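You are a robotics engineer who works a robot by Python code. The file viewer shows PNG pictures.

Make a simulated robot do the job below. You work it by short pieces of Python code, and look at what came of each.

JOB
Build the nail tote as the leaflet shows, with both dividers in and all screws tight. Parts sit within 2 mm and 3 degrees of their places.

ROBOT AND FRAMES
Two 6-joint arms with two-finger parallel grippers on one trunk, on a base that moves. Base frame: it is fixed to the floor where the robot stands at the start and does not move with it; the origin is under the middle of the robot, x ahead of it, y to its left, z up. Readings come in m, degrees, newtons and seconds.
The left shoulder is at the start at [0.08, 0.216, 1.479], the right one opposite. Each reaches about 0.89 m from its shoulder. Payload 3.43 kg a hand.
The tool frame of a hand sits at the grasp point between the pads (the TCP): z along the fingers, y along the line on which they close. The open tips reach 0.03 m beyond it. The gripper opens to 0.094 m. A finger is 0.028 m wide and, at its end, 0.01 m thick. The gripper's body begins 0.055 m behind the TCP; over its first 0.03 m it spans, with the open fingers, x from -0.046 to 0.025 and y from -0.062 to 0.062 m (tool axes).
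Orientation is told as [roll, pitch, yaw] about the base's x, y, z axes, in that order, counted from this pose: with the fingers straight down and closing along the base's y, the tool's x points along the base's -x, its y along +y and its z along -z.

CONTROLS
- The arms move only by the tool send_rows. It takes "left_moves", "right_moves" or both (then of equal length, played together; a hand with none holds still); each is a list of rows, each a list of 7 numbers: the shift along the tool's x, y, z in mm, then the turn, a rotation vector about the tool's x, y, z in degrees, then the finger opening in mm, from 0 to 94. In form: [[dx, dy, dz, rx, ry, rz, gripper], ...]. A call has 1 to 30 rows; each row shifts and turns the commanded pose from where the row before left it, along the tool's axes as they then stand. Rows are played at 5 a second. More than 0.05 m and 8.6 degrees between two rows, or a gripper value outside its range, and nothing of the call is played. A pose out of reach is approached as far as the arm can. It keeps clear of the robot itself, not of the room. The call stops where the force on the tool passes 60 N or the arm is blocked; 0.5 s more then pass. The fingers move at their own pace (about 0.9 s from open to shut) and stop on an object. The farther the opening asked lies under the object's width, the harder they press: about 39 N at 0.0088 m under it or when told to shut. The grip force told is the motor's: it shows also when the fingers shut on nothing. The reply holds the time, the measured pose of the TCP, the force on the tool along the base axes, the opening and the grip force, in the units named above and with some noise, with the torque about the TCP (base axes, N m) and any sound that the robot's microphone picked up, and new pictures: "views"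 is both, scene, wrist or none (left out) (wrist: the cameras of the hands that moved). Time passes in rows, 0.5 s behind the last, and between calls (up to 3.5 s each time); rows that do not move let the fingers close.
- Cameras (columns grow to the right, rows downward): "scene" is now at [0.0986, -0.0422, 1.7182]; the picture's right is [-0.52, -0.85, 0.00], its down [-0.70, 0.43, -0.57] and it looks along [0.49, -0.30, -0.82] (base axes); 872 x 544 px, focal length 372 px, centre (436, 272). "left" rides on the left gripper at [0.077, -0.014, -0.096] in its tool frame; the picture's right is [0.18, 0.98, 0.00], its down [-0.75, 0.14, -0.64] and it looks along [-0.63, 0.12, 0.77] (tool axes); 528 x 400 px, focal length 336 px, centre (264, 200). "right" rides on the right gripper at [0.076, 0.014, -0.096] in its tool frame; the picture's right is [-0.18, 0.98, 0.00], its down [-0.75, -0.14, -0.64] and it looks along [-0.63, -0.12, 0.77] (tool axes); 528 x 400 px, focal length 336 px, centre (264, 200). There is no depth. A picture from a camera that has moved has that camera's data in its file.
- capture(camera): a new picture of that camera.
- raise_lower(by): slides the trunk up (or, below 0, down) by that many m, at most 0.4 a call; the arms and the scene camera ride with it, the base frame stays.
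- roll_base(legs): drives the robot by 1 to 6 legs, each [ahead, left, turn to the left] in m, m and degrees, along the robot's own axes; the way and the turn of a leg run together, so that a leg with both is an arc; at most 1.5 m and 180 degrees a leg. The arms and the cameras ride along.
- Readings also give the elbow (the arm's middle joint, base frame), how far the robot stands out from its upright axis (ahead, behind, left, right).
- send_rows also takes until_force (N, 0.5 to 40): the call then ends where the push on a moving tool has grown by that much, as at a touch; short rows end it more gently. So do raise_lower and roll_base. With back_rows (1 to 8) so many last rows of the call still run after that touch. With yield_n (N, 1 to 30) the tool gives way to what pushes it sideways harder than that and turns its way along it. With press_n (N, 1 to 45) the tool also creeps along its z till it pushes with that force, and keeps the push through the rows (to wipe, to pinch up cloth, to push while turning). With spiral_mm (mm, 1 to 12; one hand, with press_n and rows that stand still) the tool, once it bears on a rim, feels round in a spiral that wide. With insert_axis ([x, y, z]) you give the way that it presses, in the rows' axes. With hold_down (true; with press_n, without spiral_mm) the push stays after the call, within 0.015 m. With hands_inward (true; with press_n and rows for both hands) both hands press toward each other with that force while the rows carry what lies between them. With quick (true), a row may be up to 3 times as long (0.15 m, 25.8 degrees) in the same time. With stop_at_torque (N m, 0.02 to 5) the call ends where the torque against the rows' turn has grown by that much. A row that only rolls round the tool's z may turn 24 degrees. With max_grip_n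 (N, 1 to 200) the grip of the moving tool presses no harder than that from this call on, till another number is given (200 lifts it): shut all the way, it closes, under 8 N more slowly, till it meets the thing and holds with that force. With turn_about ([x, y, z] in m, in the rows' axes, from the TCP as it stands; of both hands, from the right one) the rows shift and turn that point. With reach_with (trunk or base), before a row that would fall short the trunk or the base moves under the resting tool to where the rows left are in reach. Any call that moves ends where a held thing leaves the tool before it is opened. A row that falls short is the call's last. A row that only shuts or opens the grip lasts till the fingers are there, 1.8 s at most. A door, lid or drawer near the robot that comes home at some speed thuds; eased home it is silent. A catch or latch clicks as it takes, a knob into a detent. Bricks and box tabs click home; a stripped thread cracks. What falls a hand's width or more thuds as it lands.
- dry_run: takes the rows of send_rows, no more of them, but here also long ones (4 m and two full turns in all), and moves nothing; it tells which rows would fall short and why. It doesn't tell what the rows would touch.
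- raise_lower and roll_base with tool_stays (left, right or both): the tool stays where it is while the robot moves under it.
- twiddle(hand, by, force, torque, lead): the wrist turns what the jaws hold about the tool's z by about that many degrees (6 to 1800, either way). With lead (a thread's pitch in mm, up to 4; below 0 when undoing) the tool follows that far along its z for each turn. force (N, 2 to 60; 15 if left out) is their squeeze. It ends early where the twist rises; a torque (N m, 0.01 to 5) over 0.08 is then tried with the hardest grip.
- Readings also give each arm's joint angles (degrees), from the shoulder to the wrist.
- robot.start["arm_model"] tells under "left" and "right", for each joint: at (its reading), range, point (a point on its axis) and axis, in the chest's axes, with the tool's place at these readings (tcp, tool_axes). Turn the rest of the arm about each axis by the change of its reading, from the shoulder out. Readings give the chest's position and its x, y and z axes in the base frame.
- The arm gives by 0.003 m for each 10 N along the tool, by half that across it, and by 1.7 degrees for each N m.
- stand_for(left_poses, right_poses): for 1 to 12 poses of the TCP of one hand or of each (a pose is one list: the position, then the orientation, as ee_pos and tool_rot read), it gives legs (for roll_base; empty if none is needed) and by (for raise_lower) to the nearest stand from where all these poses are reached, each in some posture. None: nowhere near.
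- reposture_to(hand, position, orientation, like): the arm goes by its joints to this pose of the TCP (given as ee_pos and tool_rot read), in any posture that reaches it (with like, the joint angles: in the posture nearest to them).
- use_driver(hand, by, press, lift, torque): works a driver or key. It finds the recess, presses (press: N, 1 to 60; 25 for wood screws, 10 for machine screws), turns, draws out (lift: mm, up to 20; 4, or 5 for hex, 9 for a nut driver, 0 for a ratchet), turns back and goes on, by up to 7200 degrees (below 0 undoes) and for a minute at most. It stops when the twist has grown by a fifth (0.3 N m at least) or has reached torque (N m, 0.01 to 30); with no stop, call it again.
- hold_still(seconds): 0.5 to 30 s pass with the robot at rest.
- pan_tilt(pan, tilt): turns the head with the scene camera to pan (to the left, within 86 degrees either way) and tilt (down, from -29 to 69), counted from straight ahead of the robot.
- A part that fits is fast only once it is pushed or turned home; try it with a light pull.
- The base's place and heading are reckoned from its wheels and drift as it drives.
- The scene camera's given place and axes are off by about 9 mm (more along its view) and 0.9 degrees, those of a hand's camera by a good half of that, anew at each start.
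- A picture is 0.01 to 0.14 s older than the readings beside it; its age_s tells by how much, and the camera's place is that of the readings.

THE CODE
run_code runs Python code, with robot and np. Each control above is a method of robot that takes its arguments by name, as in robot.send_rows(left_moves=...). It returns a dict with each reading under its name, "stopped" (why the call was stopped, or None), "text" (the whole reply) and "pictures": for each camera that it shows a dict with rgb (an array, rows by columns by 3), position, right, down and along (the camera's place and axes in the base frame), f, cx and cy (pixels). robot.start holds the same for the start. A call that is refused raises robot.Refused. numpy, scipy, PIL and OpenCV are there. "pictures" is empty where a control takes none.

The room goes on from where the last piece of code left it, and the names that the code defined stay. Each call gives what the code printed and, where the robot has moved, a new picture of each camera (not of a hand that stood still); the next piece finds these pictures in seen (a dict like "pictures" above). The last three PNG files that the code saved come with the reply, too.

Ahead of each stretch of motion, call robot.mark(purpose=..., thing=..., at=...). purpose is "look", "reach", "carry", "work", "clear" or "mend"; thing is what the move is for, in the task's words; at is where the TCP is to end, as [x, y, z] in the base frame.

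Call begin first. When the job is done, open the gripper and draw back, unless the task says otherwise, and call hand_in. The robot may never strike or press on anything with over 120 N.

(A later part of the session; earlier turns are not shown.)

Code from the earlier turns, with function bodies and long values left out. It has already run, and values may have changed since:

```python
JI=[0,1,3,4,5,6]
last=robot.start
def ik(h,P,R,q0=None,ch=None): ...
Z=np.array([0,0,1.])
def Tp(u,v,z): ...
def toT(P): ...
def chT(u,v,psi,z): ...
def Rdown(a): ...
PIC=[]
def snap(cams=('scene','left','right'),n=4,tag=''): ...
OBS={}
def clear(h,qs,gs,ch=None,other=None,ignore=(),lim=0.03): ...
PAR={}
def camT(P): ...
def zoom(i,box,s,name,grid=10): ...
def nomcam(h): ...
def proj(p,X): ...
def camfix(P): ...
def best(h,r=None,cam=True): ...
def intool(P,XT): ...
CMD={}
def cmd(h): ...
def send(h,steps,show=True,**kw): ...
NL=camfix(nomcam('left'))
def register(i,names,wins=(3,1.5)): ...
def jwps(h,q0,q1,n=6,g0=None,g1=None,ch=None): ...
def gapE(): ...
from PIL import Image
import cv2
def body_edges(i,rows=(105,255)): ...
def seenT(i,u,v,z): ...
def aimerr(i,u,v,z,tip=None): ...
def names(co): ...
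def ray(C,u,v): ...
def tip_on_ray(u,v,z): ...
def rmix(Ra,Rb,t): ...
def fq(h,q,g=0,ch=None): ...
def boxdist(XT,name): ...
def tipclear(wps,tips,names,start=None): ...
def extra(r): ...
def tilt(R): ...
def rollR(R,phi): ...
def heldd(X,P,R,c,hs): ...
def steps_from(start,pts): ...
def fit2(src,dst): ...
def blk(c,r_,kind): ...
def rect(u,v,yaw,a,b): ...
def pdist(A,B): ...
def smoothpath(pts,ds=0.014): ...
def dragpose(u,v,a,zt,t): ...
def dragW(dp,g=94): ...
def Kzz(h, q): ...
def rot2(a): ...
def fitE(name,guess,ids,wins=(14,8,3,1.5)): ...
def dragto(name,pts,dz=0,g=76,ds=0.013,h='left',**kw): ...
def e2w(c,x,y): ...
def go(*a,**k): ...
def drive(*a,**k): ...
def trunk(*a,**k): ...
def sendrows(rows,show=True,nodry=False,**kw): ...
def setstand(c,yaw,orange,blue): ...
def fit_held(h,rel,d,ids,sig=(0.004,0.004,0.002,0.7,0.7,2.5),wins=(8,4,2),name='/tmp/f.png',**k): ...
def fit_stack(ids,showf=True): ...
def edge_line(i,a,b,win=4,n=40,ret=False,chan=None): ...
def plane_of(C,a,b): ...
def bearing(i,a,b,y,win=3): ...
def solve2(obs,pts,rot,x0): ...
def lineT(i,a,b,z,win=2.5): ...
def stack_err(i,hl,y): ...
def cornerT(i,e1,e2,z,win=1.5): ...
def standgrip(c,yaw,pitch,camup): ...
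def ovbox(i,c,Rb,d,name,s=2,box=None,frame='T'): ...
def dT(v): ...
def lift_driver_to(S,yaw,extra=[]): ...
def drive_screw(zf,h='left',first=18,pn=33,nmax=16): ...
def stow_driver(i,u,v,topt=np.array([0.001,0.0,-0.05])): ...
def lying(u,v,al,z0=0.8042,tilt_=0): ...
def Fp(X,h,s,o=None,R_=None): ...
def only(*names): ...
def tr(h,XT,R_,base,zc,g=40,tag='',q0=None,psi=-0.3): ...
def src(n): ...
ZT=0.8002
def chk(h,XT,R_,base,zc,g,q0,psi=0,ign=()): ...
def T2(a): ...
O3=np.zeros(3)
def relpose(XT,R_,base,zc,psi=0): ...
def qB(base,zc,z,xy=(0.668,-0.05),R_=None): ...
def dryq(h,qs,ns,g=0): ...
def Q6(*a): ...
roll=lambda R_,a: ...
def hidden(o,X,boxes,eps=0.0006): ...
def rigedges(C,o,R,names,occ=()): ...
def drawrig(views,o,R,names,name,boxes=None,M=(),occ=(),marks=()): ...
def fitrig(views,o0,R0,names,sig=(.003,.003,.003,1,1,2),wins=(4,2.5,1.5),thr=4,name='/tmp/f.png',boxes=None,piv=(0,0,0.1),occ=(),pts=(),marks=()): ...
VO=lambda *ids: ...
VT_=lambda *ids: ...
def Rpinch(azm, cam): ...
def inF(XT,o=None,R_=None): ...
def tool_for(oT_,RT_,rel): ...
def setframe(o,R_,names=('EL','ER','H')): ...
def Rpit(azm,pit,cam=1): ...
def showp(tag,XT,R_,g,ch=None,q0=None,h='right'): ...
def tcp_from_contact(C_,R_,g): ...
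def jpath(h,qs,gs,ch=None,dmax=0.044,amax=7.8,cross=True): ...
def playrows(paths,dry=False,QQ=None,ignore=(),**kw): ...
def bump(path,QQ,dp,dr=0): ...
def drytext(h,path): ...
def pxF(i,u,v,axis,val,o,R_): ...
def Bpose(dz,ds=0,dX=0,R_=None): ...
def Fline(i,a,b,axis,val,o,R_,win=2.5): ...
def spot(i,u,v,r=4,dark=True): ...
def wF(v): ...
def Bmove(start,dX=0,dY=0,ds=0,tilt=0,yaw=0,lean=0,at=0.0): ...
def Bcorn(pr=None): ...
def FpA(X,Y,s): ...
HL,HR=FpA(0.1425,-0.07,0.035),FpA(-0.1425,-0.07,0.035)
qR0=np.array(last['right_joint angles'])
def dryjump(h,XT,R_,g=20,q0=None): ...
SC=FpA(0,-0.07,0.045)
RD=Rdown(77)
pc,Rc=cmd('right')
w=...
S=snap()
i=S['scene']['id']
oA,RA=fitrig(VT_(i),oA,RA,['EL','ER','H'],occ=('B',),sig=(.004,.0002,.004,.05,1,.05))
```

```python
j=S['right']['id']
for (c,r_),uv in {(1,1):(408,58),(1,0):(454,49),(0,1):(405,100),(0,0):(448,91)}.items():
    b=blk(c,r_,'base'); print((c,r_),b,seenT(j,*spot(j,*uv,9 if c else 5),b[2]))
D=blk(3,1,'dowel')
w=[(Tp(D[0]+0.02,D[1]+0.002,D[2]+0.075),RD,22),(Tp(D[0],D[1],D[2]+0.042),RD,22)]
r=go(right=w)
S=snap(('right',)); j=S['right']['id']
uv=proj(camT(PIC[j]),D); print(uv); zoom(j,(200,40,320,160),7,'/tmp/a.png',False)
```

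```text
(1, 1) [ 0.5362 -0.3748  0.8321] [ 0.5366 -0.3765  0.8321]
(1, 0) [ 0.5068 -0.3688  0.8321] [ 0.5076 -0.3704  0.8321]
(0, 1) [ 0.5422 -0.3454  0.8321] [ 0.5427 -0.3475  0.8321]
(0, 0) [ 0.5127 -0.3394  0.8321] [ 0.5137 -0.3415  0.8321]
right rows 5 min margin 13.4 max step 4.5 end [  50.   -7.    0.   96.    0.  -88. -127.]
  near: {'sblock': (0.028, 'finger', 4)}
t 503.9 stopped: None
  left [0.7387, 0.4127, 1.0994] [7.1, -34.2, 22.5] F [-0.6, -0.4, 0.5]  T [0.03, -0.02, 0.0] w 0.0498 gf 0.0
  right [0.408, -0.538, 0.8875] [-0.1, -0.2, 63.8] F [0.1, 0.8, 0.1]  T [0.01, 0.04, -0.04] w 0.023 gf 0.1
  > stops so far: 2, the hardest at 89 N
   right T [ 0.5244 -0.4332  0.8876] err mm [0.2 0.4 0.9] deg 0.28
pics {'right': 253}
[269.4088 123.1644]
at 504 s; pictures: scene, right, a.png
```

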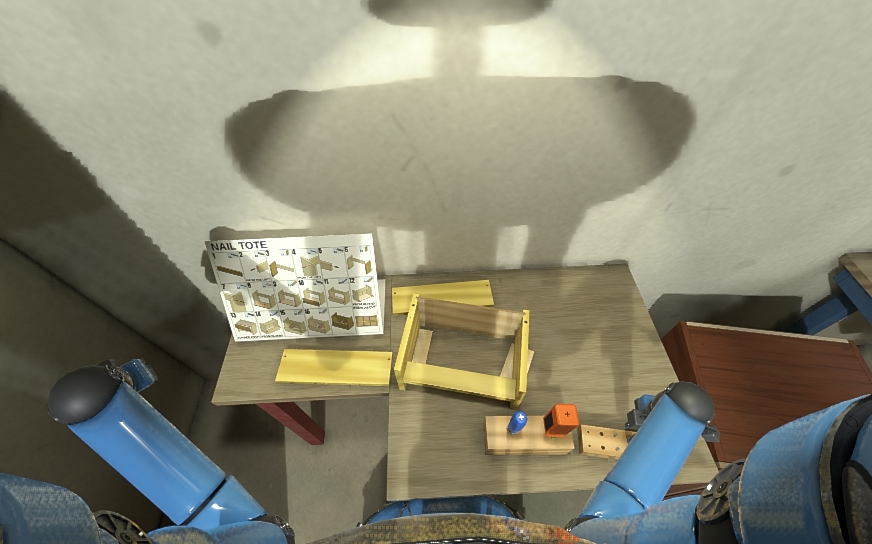

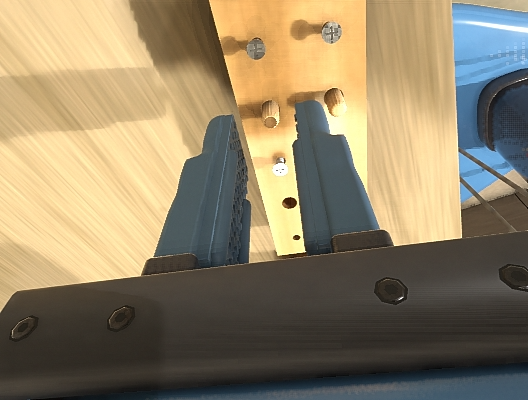

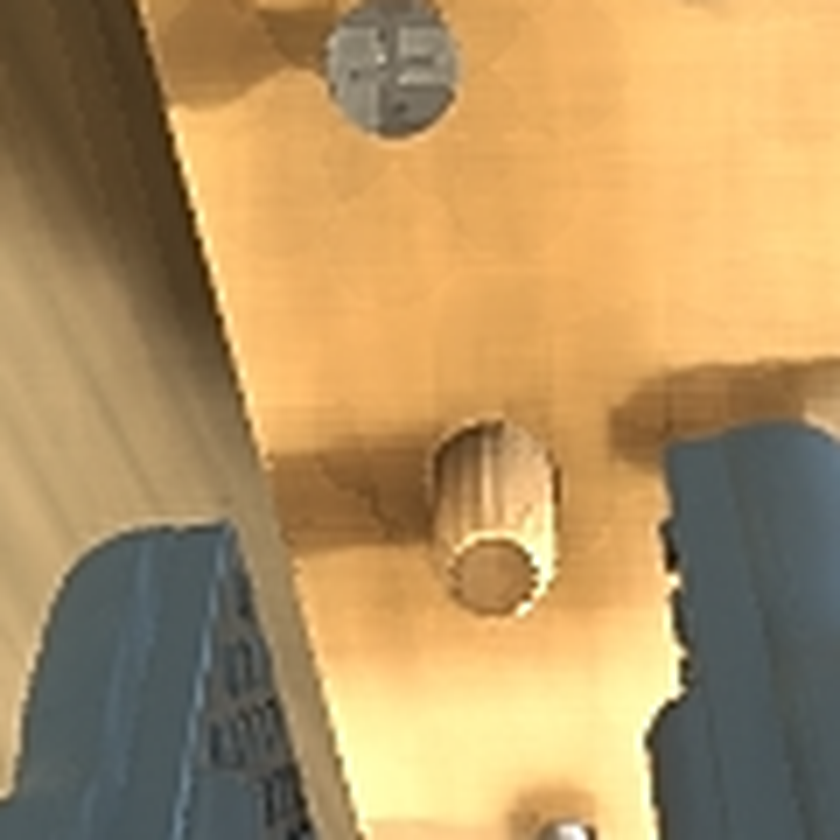

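```python
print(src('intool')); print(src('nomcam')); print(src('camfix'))
def zpx(x,y,box,s): return box[0]+(x+0.5)/s-0.5,box[1]+(y+0.5)/s-0.5
XT=seenT(j,*zpx(492,577,(200,40),7),D[2]); xt=intool(PIC[j],XT); print(XT,xt)
NR=nomcam('right')
for x in (0.0125,):
    print([proj(NR,np.array([x,y,0.03])).round(1) for y in (-0.0115,0.0115)], zpx(228,522,(200,40),7),zpx(667,440,(200,40),7))
```

```text
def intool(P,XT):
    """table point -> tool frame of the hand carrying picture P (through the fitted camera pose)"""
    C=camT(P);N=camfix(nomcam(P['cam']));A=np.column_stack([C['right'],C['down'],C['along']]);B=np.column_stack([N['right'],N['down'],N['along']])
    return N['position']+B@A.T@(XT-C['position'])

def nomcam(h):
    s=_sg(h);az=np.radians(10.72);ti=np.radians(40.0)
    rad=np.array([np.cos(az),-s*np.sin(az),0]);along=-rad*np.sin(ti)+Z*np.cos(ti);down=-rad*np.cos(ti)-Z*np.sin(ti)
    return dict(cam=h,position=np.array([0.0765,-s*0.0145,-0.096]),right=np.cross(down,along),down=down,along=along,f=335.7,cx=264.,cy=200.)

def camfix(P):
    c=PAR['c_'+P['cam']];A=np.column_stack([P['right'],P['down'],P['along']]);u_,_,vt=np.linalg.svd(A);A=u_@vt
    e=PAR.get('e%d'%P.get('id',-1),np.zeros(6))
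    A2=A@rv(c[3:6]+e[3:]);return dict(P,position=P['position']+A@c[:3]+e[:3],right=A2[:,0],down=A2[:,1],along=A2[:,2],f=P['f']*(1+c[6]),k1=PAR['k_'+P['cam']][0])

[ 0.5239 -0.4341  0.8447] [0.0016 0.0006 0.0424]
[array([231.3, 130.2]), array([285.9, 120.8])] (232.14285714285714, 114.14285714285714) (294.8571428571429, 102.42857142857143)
at 504 s; pictures: none, as the robot has not moved
```

```python
NR=camfix(nomcam('right')); print(PAR['c_right'],PAR['c_left'])
for x in (0.0125,0.014):
    print([proj(NR,np.array([x,y,0.03])).round(1) for y in (-0.0115,0.0115)])
print([proj(NL,np.array([0.014,y,0.03])).round(1) for y in (-0.0375,0.0375)])
```

```text
[-0.0014  0.0041  0.0063  0.0562 -0.2441 -0.3898  0.0003] [ 0.0041  0.0008  0.0038 -0.1687 -0.2726 -0.1803 -0.0013]
[array([235.3, 116.8]), array([292.7, 107. ])]
[array([234.4, 113.3]), array([292.2, 103.4])]
[array([167.3, 100.7]), array([351.2, 133.3])]
at 504 s; pictures: none, as the robot has not moved
```

```python
def grab_dowel(xt,h='right'):
    p,R=cmd(h); d=R@np.array([xt[0],xt[1],xt[2]-0.0215])
    r=send(h,[(d*[1,1,0.6],O3,19),(d*[0,0,0.4],O3,17),(O3,O3,17),(O3,O3,0)]); return r
r=grab_dowel(xt)
S=snap(('right',)); j=S['right']['id']; zoom(j,(200,40,320,160),7,'/tmp/a.png',False)
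HL,HR=FpA(0.1425,-0.07,0.0345),FpA(-0.1425,-0.07,0.0345)
RH_=Rdown(75.8); pc,Rc=cmd('right'); t0=toT(pc)
w=[(pc+Z*0.03,Rc,0),(Tp(t0[0]+0.03,t0[1]+0.005,0.925),Rc,0),(Tp(0.68,-0.35,1.01),RH_,0),(Tp(0.78,-0.2,1.03),RH_,0),(Tp(HL[0]-0.005,HL[1]-0.02,1.025),RH_,0),(Tp(HL[0],HL[1],HL[2]+0.0526+0.006),RH_,0)]
P_=go(right=w,dry=True)['right']; print(tipclear(P_[:-2],[(0,0,0.0526)],['f_ER','f_B','f_EL']))
```

```text
t 505.4 stopped: None
  left [0.7388, 0.4127, 1.0993] [7.1, -34.2, 22.5] F [-0.1, 0.3, -0.7] [0.08, -0.11, -0.01] T [-0.02, 0.03, -0.01] w 0.0498 gf 0.0
  right [0.4076, -0.5388, 0.8662] [0.0, -0.2, 63.8] F [-0.1, 0.0, 0.2] [0.07, 0.01, 0.07] T [-0.03, 0.02, 0.04] w 0.0064 gf 39.3
  > stops so far: 2, the hardest at 89 N
pics {'right': 254}
right rows 18 min margin 5.1 max step 10.5 end [-25.  40.   0.  50.  -0. -90. -51.]
  near: {'sblock': (0.029, 'finger', 0), 'f_EL': (0.028, 'finger', 17), 'f_B': (0.026, 'finger', 17)}
every row is in reach
(np.float64(0.027142899772587117), 'f_ER', array([ 0.758, -0.232,  0.973]))
at 505 s; pictures: scene, right, a.png
```

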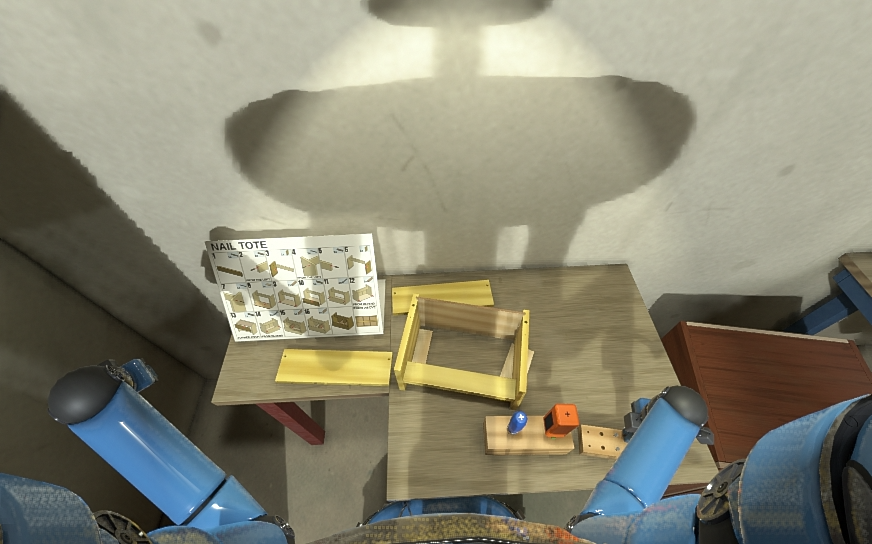

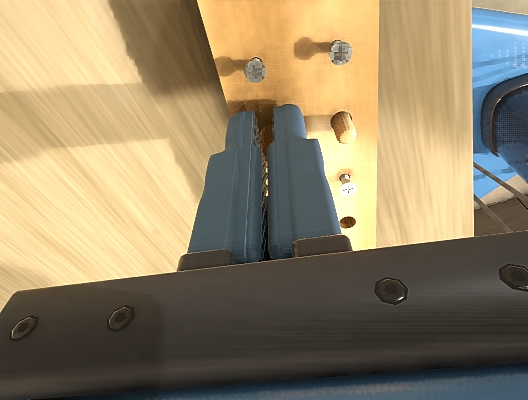

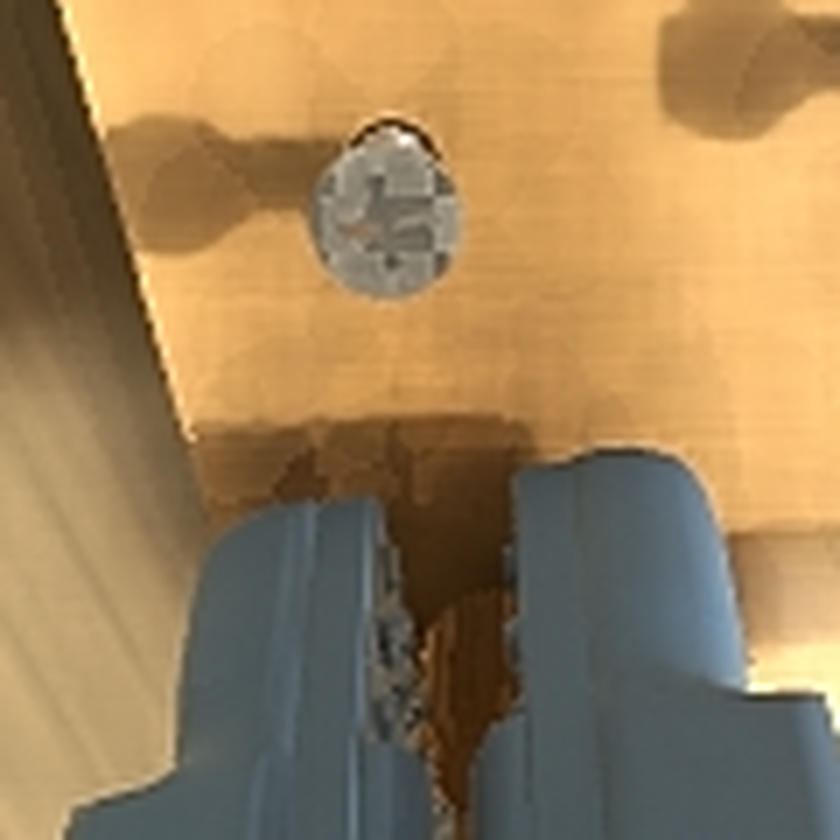

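```python
def dowel_path(H,via):
    pc,Rc=cmd('right'); t0=toT(pc)
    return [(pc+Z*0.05,Rc,0)]+[(Tp(*v),RH_,0) for v in via]+[(Tp(H[0],H[1],H[2]+0.0526+0.006),RH_,0)]
w=dowel_path(HL,[(0.68,-0.35,1.01),(0.78,-0.2,1.03),(HL[0]-0.005,HL[1]-0.02,1.025)])
robot.mark(purpose='carry',thing='dowel',at=list(map(float,Tp(HL[0],HL[1],HL[2]+0.044))))
r=go(right=w)
S=snap(('right','scene'),n=6); j=S['right']['id']; zoom(j,(210,50,310,140),9,'/tmp/a.png',False)
print(proj(camT(PIC[j]),HL),proj(NR,np.array([0,0,0.0526])))
```

```text
right rows 18 min margin 5.1 max step 10.5 end [-25.  40.   0.  50.  -0. -90. -51.]
  near: {'sblock': (0.029, 'finger', 0), 'f_EL': (0.028, 'finger', 17), 'f_B': (0.026, 'finger', 17)}
t 509.5 stopped: None
  left [0.7389, 0.4127, 1.0992] [7.1, -34.2, 22.5] F [-0.9, 0.9, -0.5]  T [-0.01, -0.02, 0.01] w 0.0498 gf 0.0
  right [0.8354, -0.1442, 1.0046] [-0.1, 0.1, 62.3] F [0.3, 0.0, -0.2]  T [-0.02, -0.03, 0.02] w 0.0064 gf 38.8
  > stops so far: 2, the hardest at 89 N
   right T [0.8498 0.0487 1.0044] err mm [-1.2 -0.9 -0.3] deg 0.23
pics {'right': 255, 'scene': 256}
[267.9237 112.6925] [269.0067 115.1971]
at 509 s; pictures: scene, right, a.png
```

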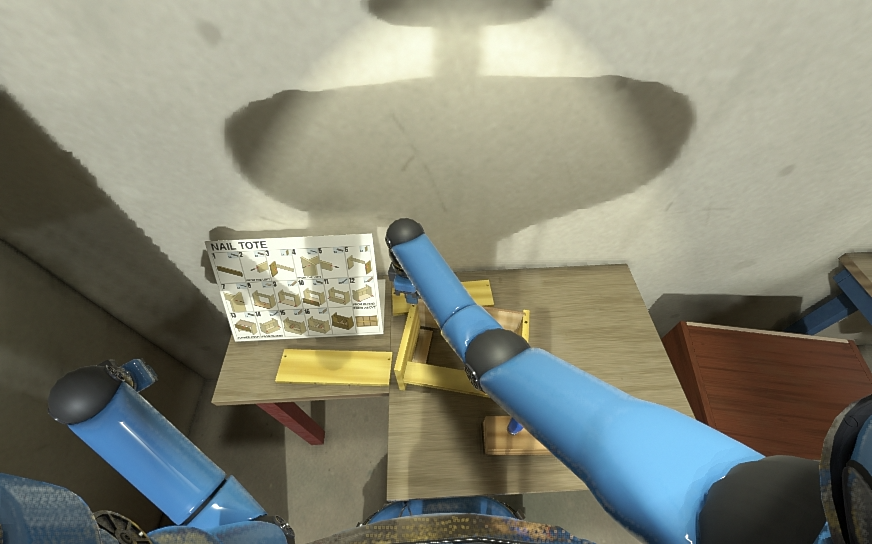

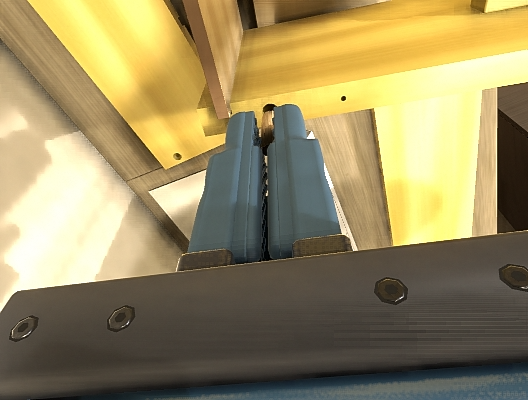

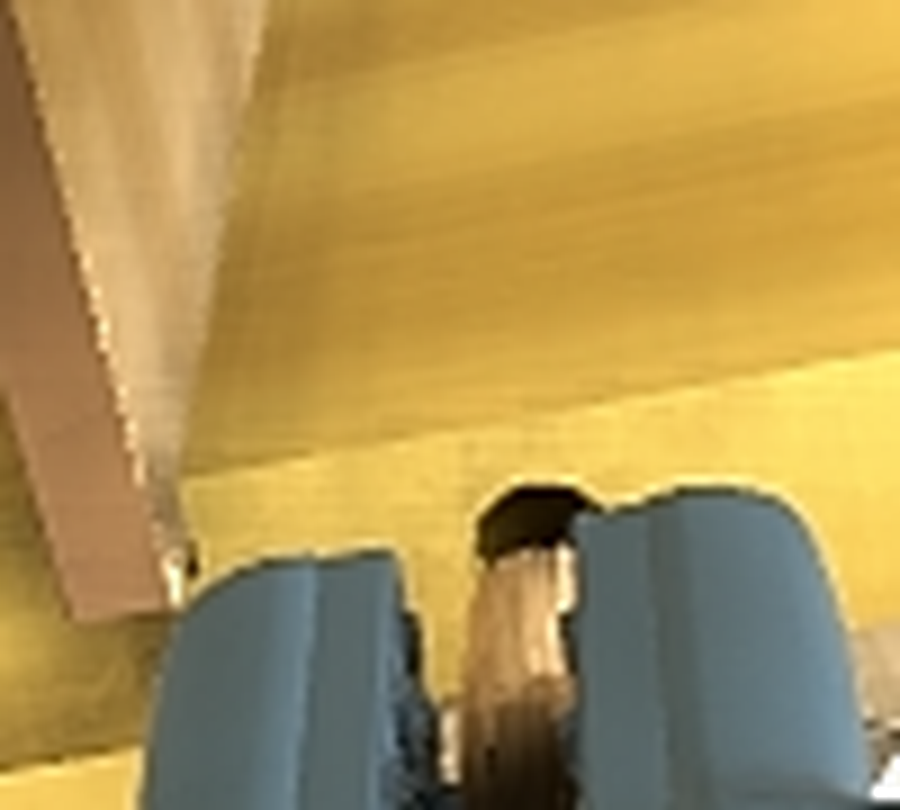

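```python
def circ(j,items,box,s=9,name='/tmp/a.png'):
    """items: (centre in tool frame, radius, colour); circles square to the tool's z"""
    N=camfix(nomcam(PIC[j]['cam'])); im=np.asarray(PIC[j].get('mean',PIC[j]['rgb'])).clip(0,255).astype(np.uint8)[box[1]:box[3],box[0]:box[2]]; im=cv2.resize(im,None,fx=s,fy=s,interpolation=cv2.INTER_CUBIC)
    t=np.linspace(0,2*np.pi,40)
    for c,r_,col in items:
        X=np.array(c)+np.c_[np.cos(t),np.sin(t),0*t]*r_; cv2.polylines(im,[np.round(((proj(N,X)-box[:2]+0.5)*s-0.5)*16).astype(np.int32)],False,col,1,cv2.LINE_AA,4)
    Image.fromarray(im).save(name)
XT=seenT(j,*zpx(545,546,(210,50),9),HL[2]); xt=intool(PIC[j],XT); print(XT,HL,xt)
DEND=np.array([0,0,0.0526])
circ(j,[(xt,0.004,(255,0,0)),(DEND,0.003,(0,255,0)),(DEND-[0,0,0.001],0.004,(0,255,0))],(245,90,295,135),18)
print(inF(seenT(j,*spot(j,343,98,5),HL[2]),oA,RA),inF(XT,oA,RA))
```

```text
[0.8494 0.0492 0.9462] [0.8508 0.0499 0.9462] [-0.      0.0006  0.0578]
[ 0.1416 -0.07    0.0704] [ 0.1414 -0.07    0.0358]
at 509 s; pictures: a.png
```

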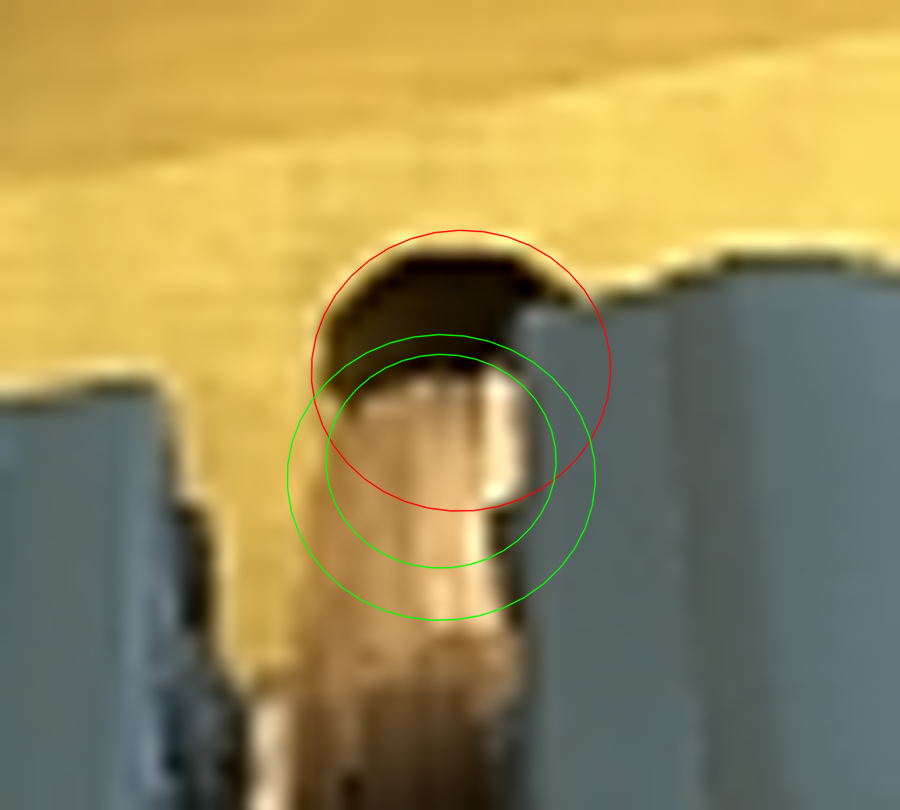

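```python
def push_dowel(xt,H,h='right',de=DEND):
    p,R=cmd(h); e=R@np.array([xt[0]-de[0],xt[1]-de[1],0]); gap=xt[2]-de[2]
    robot.mark(purpose='work',thing='dowel',at=list(map(float,Tp(H[0],H[1],H[2]+0.039))))
    r=send(h,[(e-Z*(gap-0.002),O3,0)]+[(-Z*0.003,O3,0)]*7,until_force=16)
    print('dowel depth mm',(H[2]-(toT(best(h)[0])[2]-de[2]))*1000); return r
r=push_dowel(xt,HL)
S=snap(('right',)); j=S['right']['id']; zoom(j,(210,60,310,150),7,'/tmp/a.png',False)
```

```text
t 511.4 stopped: None
  left [0.7376, 0.4133, 1.1011] [7.1, -34.3, 22.6] F [-0.6, 0.5, -0.2]  T [0.02, -0.03, 0.0] w 0.0498 gf 0.0
  right [0.8366, -0.1418, 0.989] [-0.1, 0.1, 62.4] F [-3.1, -1.9, 13.4]  T [-0.02, 0.06, -0.01] w 0.0064 gf 39.3
  > stops so far: 2, the hardest at 89 N
dowel depth mm 10.38708579079628
pics {'right': 257}
at 511 s; pictures: scene, right, a.png
```

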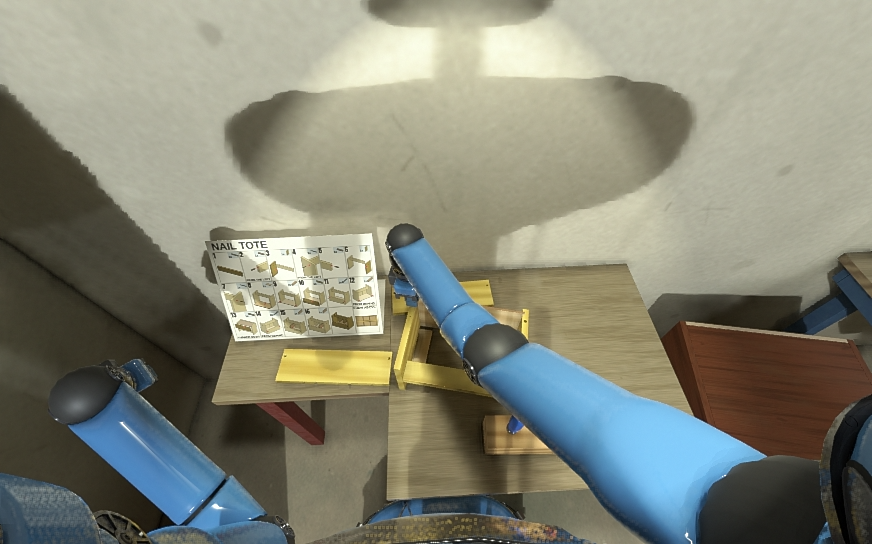

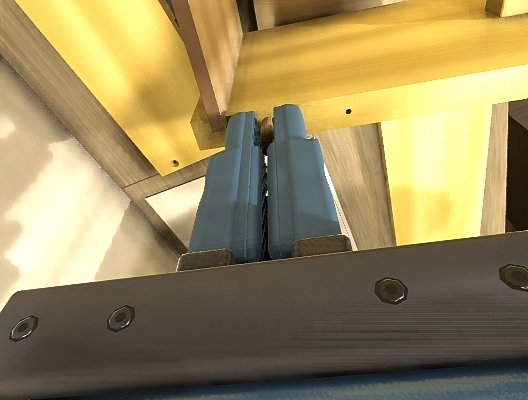

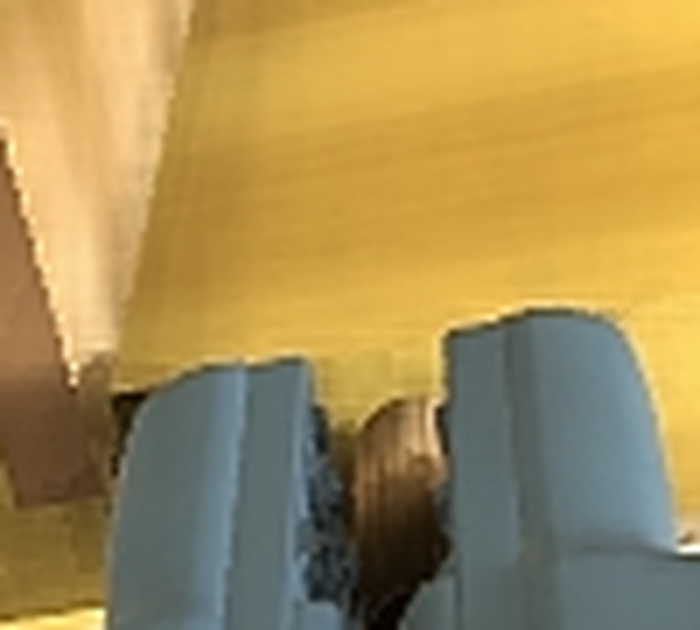

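```python
def home_dowel(H,h='right',unload=None):
    F=last[h+'_force'][2]; u_=unload if unload is not None else F*0.00055
    send(h,[(Z*u_,O3,0),(O3,O3,15),(Z*0.014,O3,15),(O3,O3,0)],show=False)
    print('above',(toT(best(h)[0])[2]-H[2])*1000,last[h+'_grip_width'])
    for k in range(4):
        r=send(h,[(O3,O3,0)]*(14 if k==0 else 4),press_n=45,show=False); z=(toT(best(h)[0])[2]-H[2])*1000
        print(r['t'],'above',round(z,1),r[h+'_force'],r[h+'_wrist_torque'],r.get('heard'),r['stopped'])
        if r['stopped'] or r[h+'_force'][2]>40: break
    return r
r=home_dowel(HL)
print(r['text'][-400:])
```

```text
above 56.693936819958935 0.0
516.8 above 38.6 [-6.3, -3.9, 44.7] [-0.13, 0.18, 0.0] None None
1.2601]
right joints allow a turn about the tool's z of: [220.0, -120.0]
trunk travel left (down, up): [-0.833, 0.007]
robot x, y, heading: [0.2429, -0.0349, -13.4]
stands out: [0.656, 0.399, 0.595, 0.372]
chest position: [0.2352, -0.0351, 1.5016]
chest axes: [[0.9729, -0.231, 0.0056], [0.231, 0.973, 0.0011], [-0.0057, 0.0003, 1.0]]
head pan, tilt: [-4.0, 54.0]
stops so far: 2, the hardest at 89 N
at 517 s; pictures: scene, right, left
```

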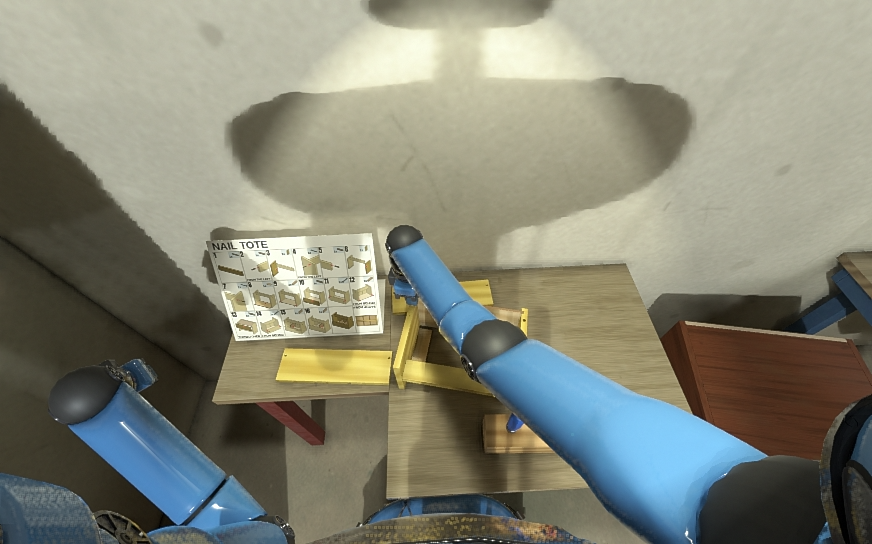

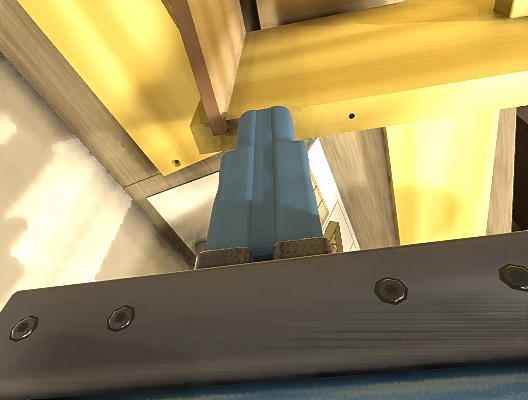

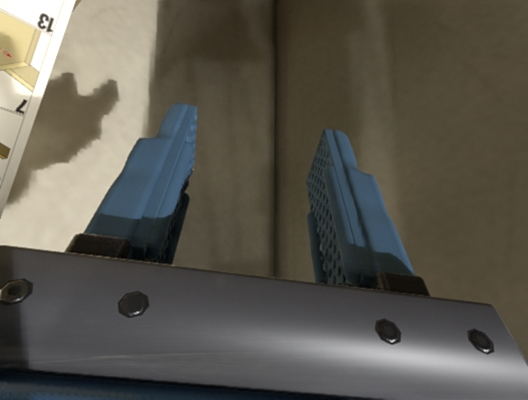

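```python
D=blk(3,0,'dowel')+[-0.0004,-0.0005,0]
robot.mark(purpose='reach',thing='dowel',at=list(map(float,Tp(*(D+[0,0,0.0215])))))
r=send('right',[(Z*0.022,O3,0),(Z*0.022,O3,0),(Z*0.014,O3,12)],show=False); CMD.clear()
print(toT(best('right')[0]),r['right_force'])
S=snap(('right',)); j=S['right']['id']; zoom(j,(210,40,310,130),7,'/tmp/a.png',False)
w=[(Tp(0.78,-0.2,1.02),RH_,22),(Tp(0.66,-0.36,0.99),RD,22),(Tp(D[0]+0.02,D[1]+0.002,D[2]+0.075),RD,22),(Tp(D[0],D[1],D[2]+0.042),RD,22)]
r=go(right=w)
S=snap(('right','scene')); j=S['right']['id']; i=S['scene']['id']
uv=proj(camT(PIC[j]),D); print(uv); zoom(j,(200,40,320,160),7,'/tmp/b.png',False); zoom(i,(380,280,550,410),6,'/tmp/c.png',False)
```

```text
[0.8515 0.0486 1.0192] [-1.1, 0.5, 0.2]
pics {'right': 258}
right rows 18 min margin 7.0 max step 8.4 end [  55.  -11.    0.   99.    0.  -88. -132.]
  near: {'sblock': (0.028, 'finger', 17)}
t 523.0 stopped: None
  left [0.7387, 0.4129, 1.0999] [7.3, -34.2, 22.6] F [0.1, -0.4, 0.4]  T [0.02, 0.01, 0.01] w 0.0498 gf 0.0
  right [0.3802, -0.5222, 0.8867] [0.0, -0.2, 63.5] F [0.3, 0.5, 0.0]  T [0.01, 0.0, -0.02] w 0.0219 gf 0.1
  > stops so far: 2, the hardest at 89 N
   right T [ 0.4936 -0.4239  0.8871] err mm [0.2 4.4 0.3] deg 0.28
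pics {'right': 259, 'scene': 260}
[265.8743 116.8873]
at 523 s; pictures: scene, right, left, a.png, b.png, c.png
```

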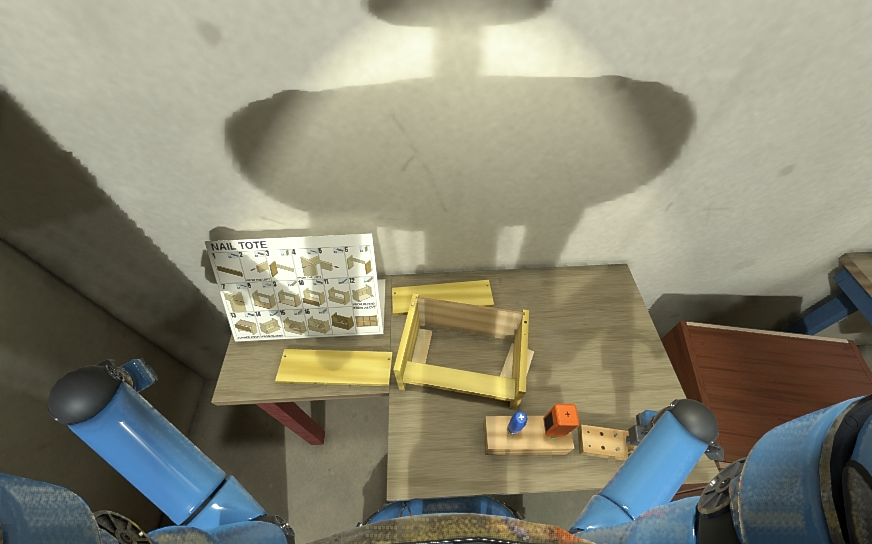

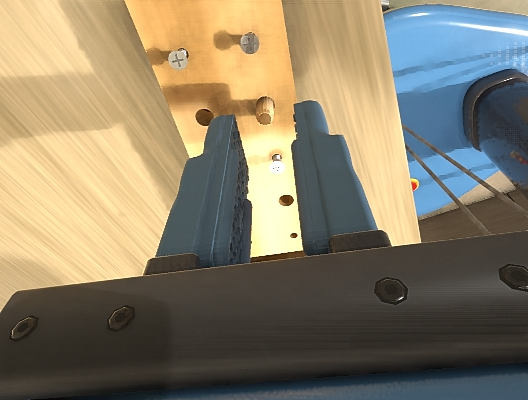

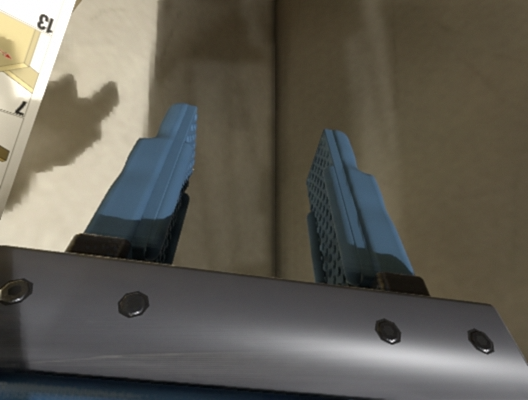

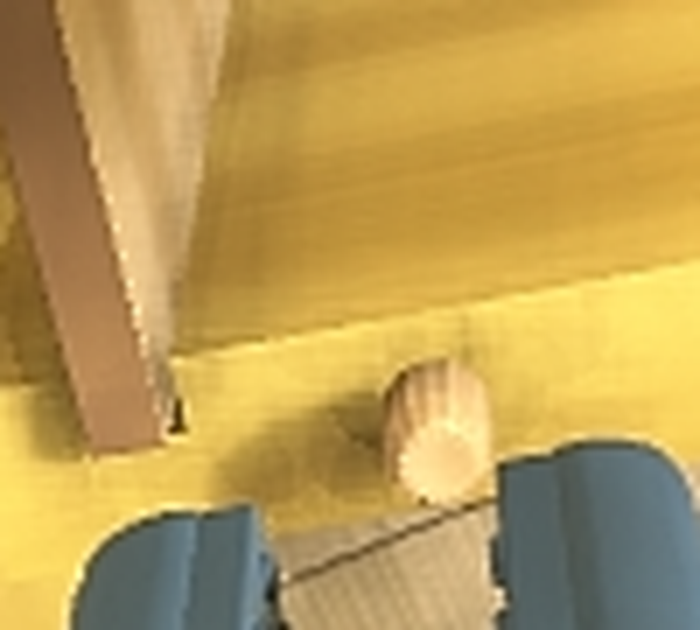

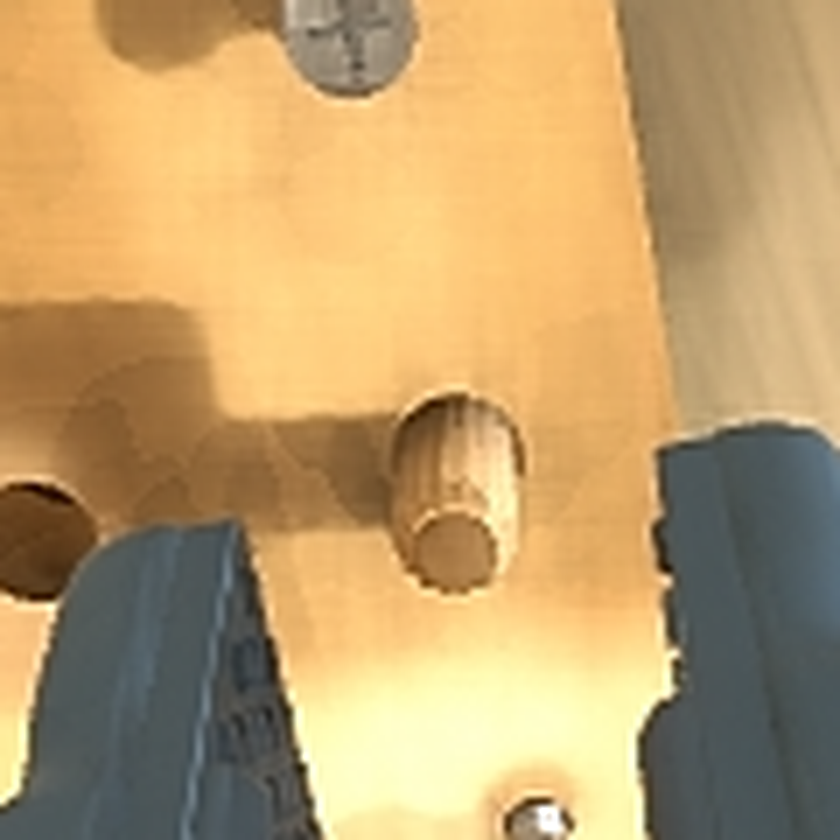

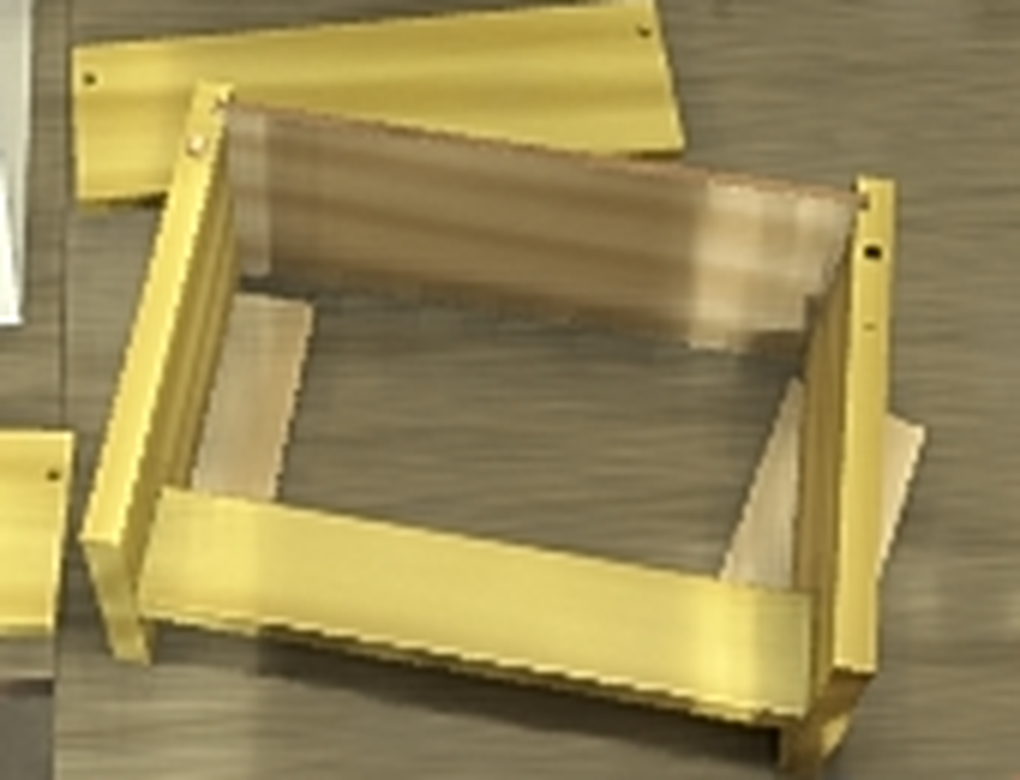

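```python
XT=seenT(j,*zpx(455,551,(200,40),7),D[2]); xt=intool(PIC[j],XT); print(XT,xt)
r=grab_dowel(xt)
w=dowel_path(HR,[(0.66,-0.37,0.99),(HR[0]-0.02,HR[1]-0.025,1.018)])
s1=PAR['S1']; RS1=Rdown(s1[2]+180); print(s1)
qS=ik('left',Tp(s1[0]-0.01,s1[1]+0.01,0.95),RS1,Q6(0,10,80,0,-90,80)); print(qS.round(0))
wl=[(Tp(0.70,0.40,1.02),rmix(cmd('left')[1],RS1,0.6),80),(Tp(s1[0]-0.008,s1[1]+0.012,0.92),RS1,94),(Tp(s1[0],s1[1],ZT+0.015+0.03+0.012),RS1,94)]
go(right=w,left=wl,dry=True)
```

```text
[ 0.4953 -0.4278  0.8447] [ 0.0035 -0.0014  0.043 ]
t 524.4 stopped: None
  left [0.7395, 0.4121, 1.0992] [7.3, -34.2, 22.6] F [0.4, 0.2, -1.1] [0.07, 0.04, 0.06] T [-0.01, -0.04, -0.01] w 0.0498 gf 0.1
  right [0.379, -0.5295, 0.8653] [-0.1, -0.2, 63.8] F [-0.3, 0.0, 0.5] [-0.04, -0.06, 0.12] T [-0.02, 0.04, 0.02] w 0.0064 gf 38.9
  > stops so far: 2, the hardest at 89 N
[  0.7561   0.2721 -95.8059]
[  6.  10.   0.  87.  -0. -97.  78.]
left rows 12 min margin 15.3 max step 10.8 end [  5.  14.   0.  64.  -0. -79.  79.]
right rows 12 min margin 6.9 max step 6.5 end [   4.   17.    0.   88.    0. -105.  -80.]
  near: {'leaf': (0.021, 'fingerb', 11), 'S1': (0.01, 'finger', 11), 'ext': (0.024, 'finger', 11)}
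  near: {'sblock': (0.027, 'finger', 0), 'f_ER': (0.028, 'finger', 11), 'f_B': (0.026, 'finger', 11)}
every row is in reach
at 525 s; pictures: scene, right
```

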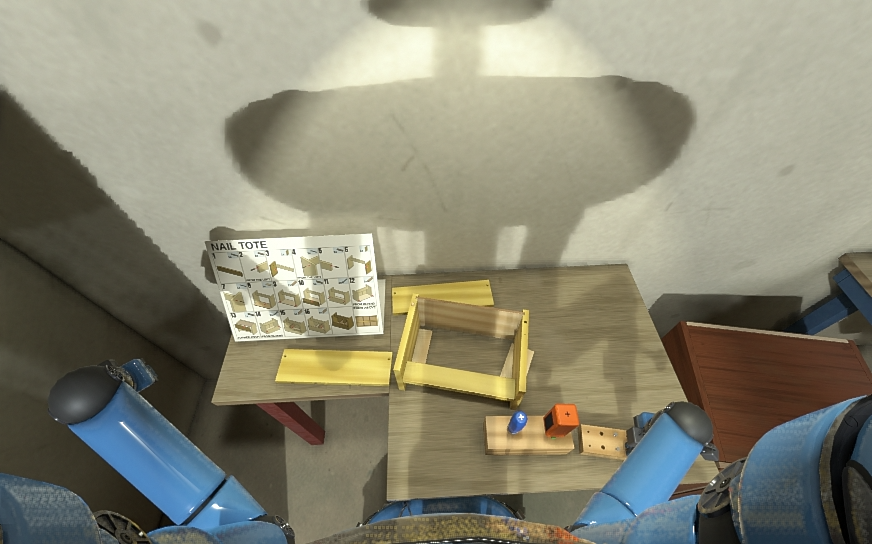

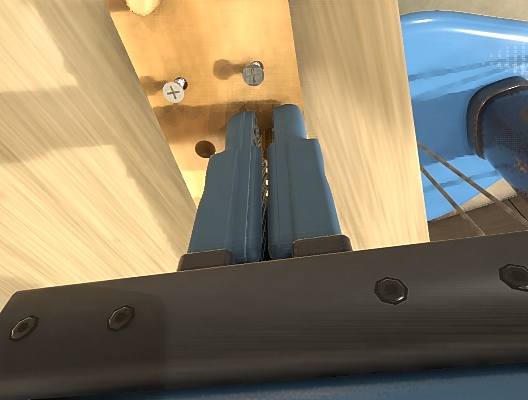

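```python
robot.mark(purpose='carry',thing='dowel',at=list(map(float,Tp(HR[0],HR[1],HR[2]+0.044))))
r=go(right=w,left=wl)
S=snap(n=6); j=S['right']['id']; jl=S['left']['id']; zoom(j,(245,85,295,135),18,'/tmp/a.png',False)
print(proj(camT(PIC[j]),HR),proj(NR,np.array([0,0,0.0526])))
```

```text
left rows 12 min margin 15.3 max step 10.8 end [  5.  14.   0.  64.  -0. -79.  79.]
right rows 12 min margin 6.9 max step 6.5 end [   4.   17.    0.   88.    0. -105.  -80.]
  near: {'leaf': (0.021, 'fingerb', 11), 'S1': (0.01, 'finger', 11), 'ext': (0.024, 'finger', 11)}
  near: {'sblock': (0.027, 'finger', 0), 'f_ER': (0.028, 'finger', 11), 'f_B': (0.026, 'finger', 11)}
t 527.6 stopped: None
  left [0.7943, 0.0949, 0.8586] [0.0, 0.0, 70.7] F [0.3, -0.1, 0.7]  T [-0.01, -0.01, 0.0] w 0.0911 gf 0.1
  right [0.7028, -0.3939, 1.0048] [0.2, 0.1, 62.3] F [-1.3, 1.0, -0.3]  T [-0.01, -0.02, 0.01] w 0.0064 gf 39.2
  > stops so far: 2, the hardest at 89 N
   left T [0.7547 0.2714 0.8581] err mm [-1.5 -0.3  0.9] deg 0.17
   right T [ 0.7779 -0.225   1.0042] err mm [-3.   2.3 -0.6] deg 0.28
pics {'scene': 261, 'left': 262, 'right': 263}
[262.2661 109.6112] [269.0067 115.1971]
at 528 s; pictures: scene, right, left, a.png
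```

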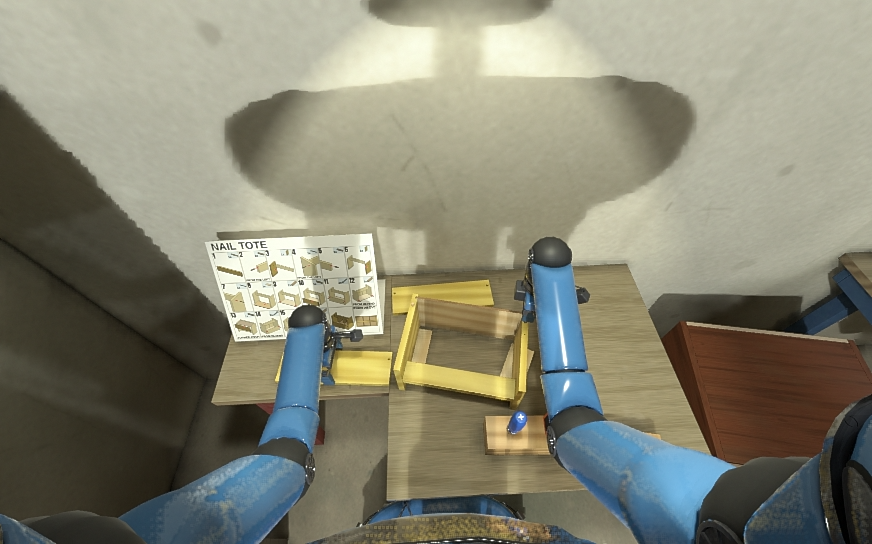

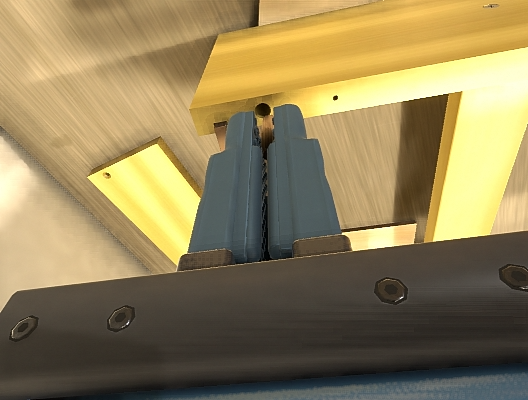

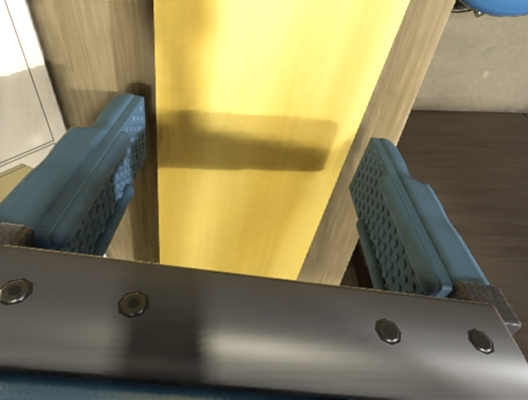

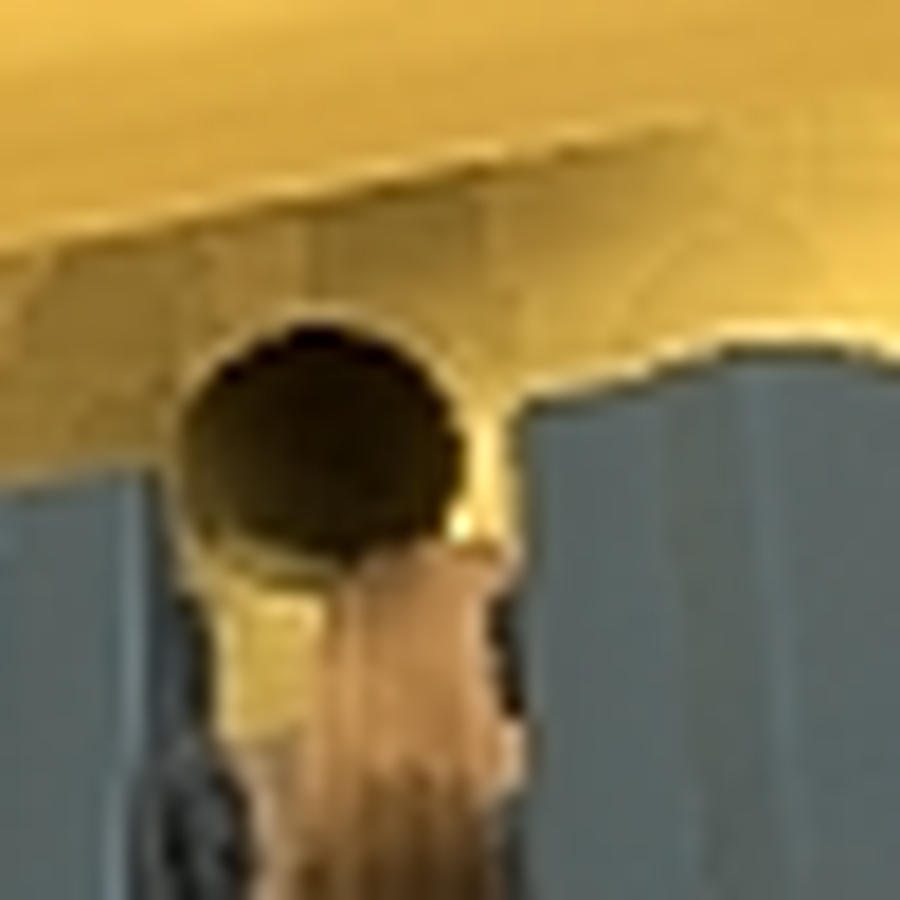

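```python
XT=seenT(j,*zpx(321,455,(245,85),18),HR[2]); xt=intool(PIC[j],XT); print(XT,HR,xt, inF(XT,oA,RA),inF(seenT(j,*spot(j,335,98,5),HR[2]),oA,RA))
de=np.array([-0.0023,0,0.0526]); circ(j,[(xt,0.004,(255,0,0)),(de,0.0025,(0,255,0))],(245,85,295,135),18)
r=push_dowel(xt,HR,de=de)
S=snap(('right',)); j=S['right']['id']; zoom(j,(210,60,310,150),7,'/tmp/b.png',False)
```

```text
[ 0.7814 -0.2264  0.9462] [ 0.7814 -0.2265  0.9462] [ 0.0006 -0.0031  0.0585] [-0.1424 -0.07    0.0345] [-0.1422 -0.07    0.0693]
t 529.5 stopped: stopped in row 7 (right hand): the force on the tool changed by as much as was asked; the commanded pose now lies on the row's line, as far along as the tool got
  left [0.7955, 0.0952, 0.8588] [0.0, 0.0, 70.7] F [0.1, 0.0, -0.4]  T [-0.01, 0.04, 0.0] w 0.0911 gf 0.1
  right [0.7073, -0.3994, 0.9963] [0.0, 0.2, 62.4] F [-0.5, -0.2, 1.9]  T [0.02, 0.03, 0.01] w 0.0064 gf 38.9
  > stops so far: 2, the hardest at 89 N
  > stopped in row 7 (right hand): the force on the tool changed by as much as was asked; the commanded pose now lies on the row's line, as far along as the tool got
dowel depth mm 2.9316689699493415
pics {'right': 264}
at 530 s; pictures: scene, right, a.png, b.png
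```

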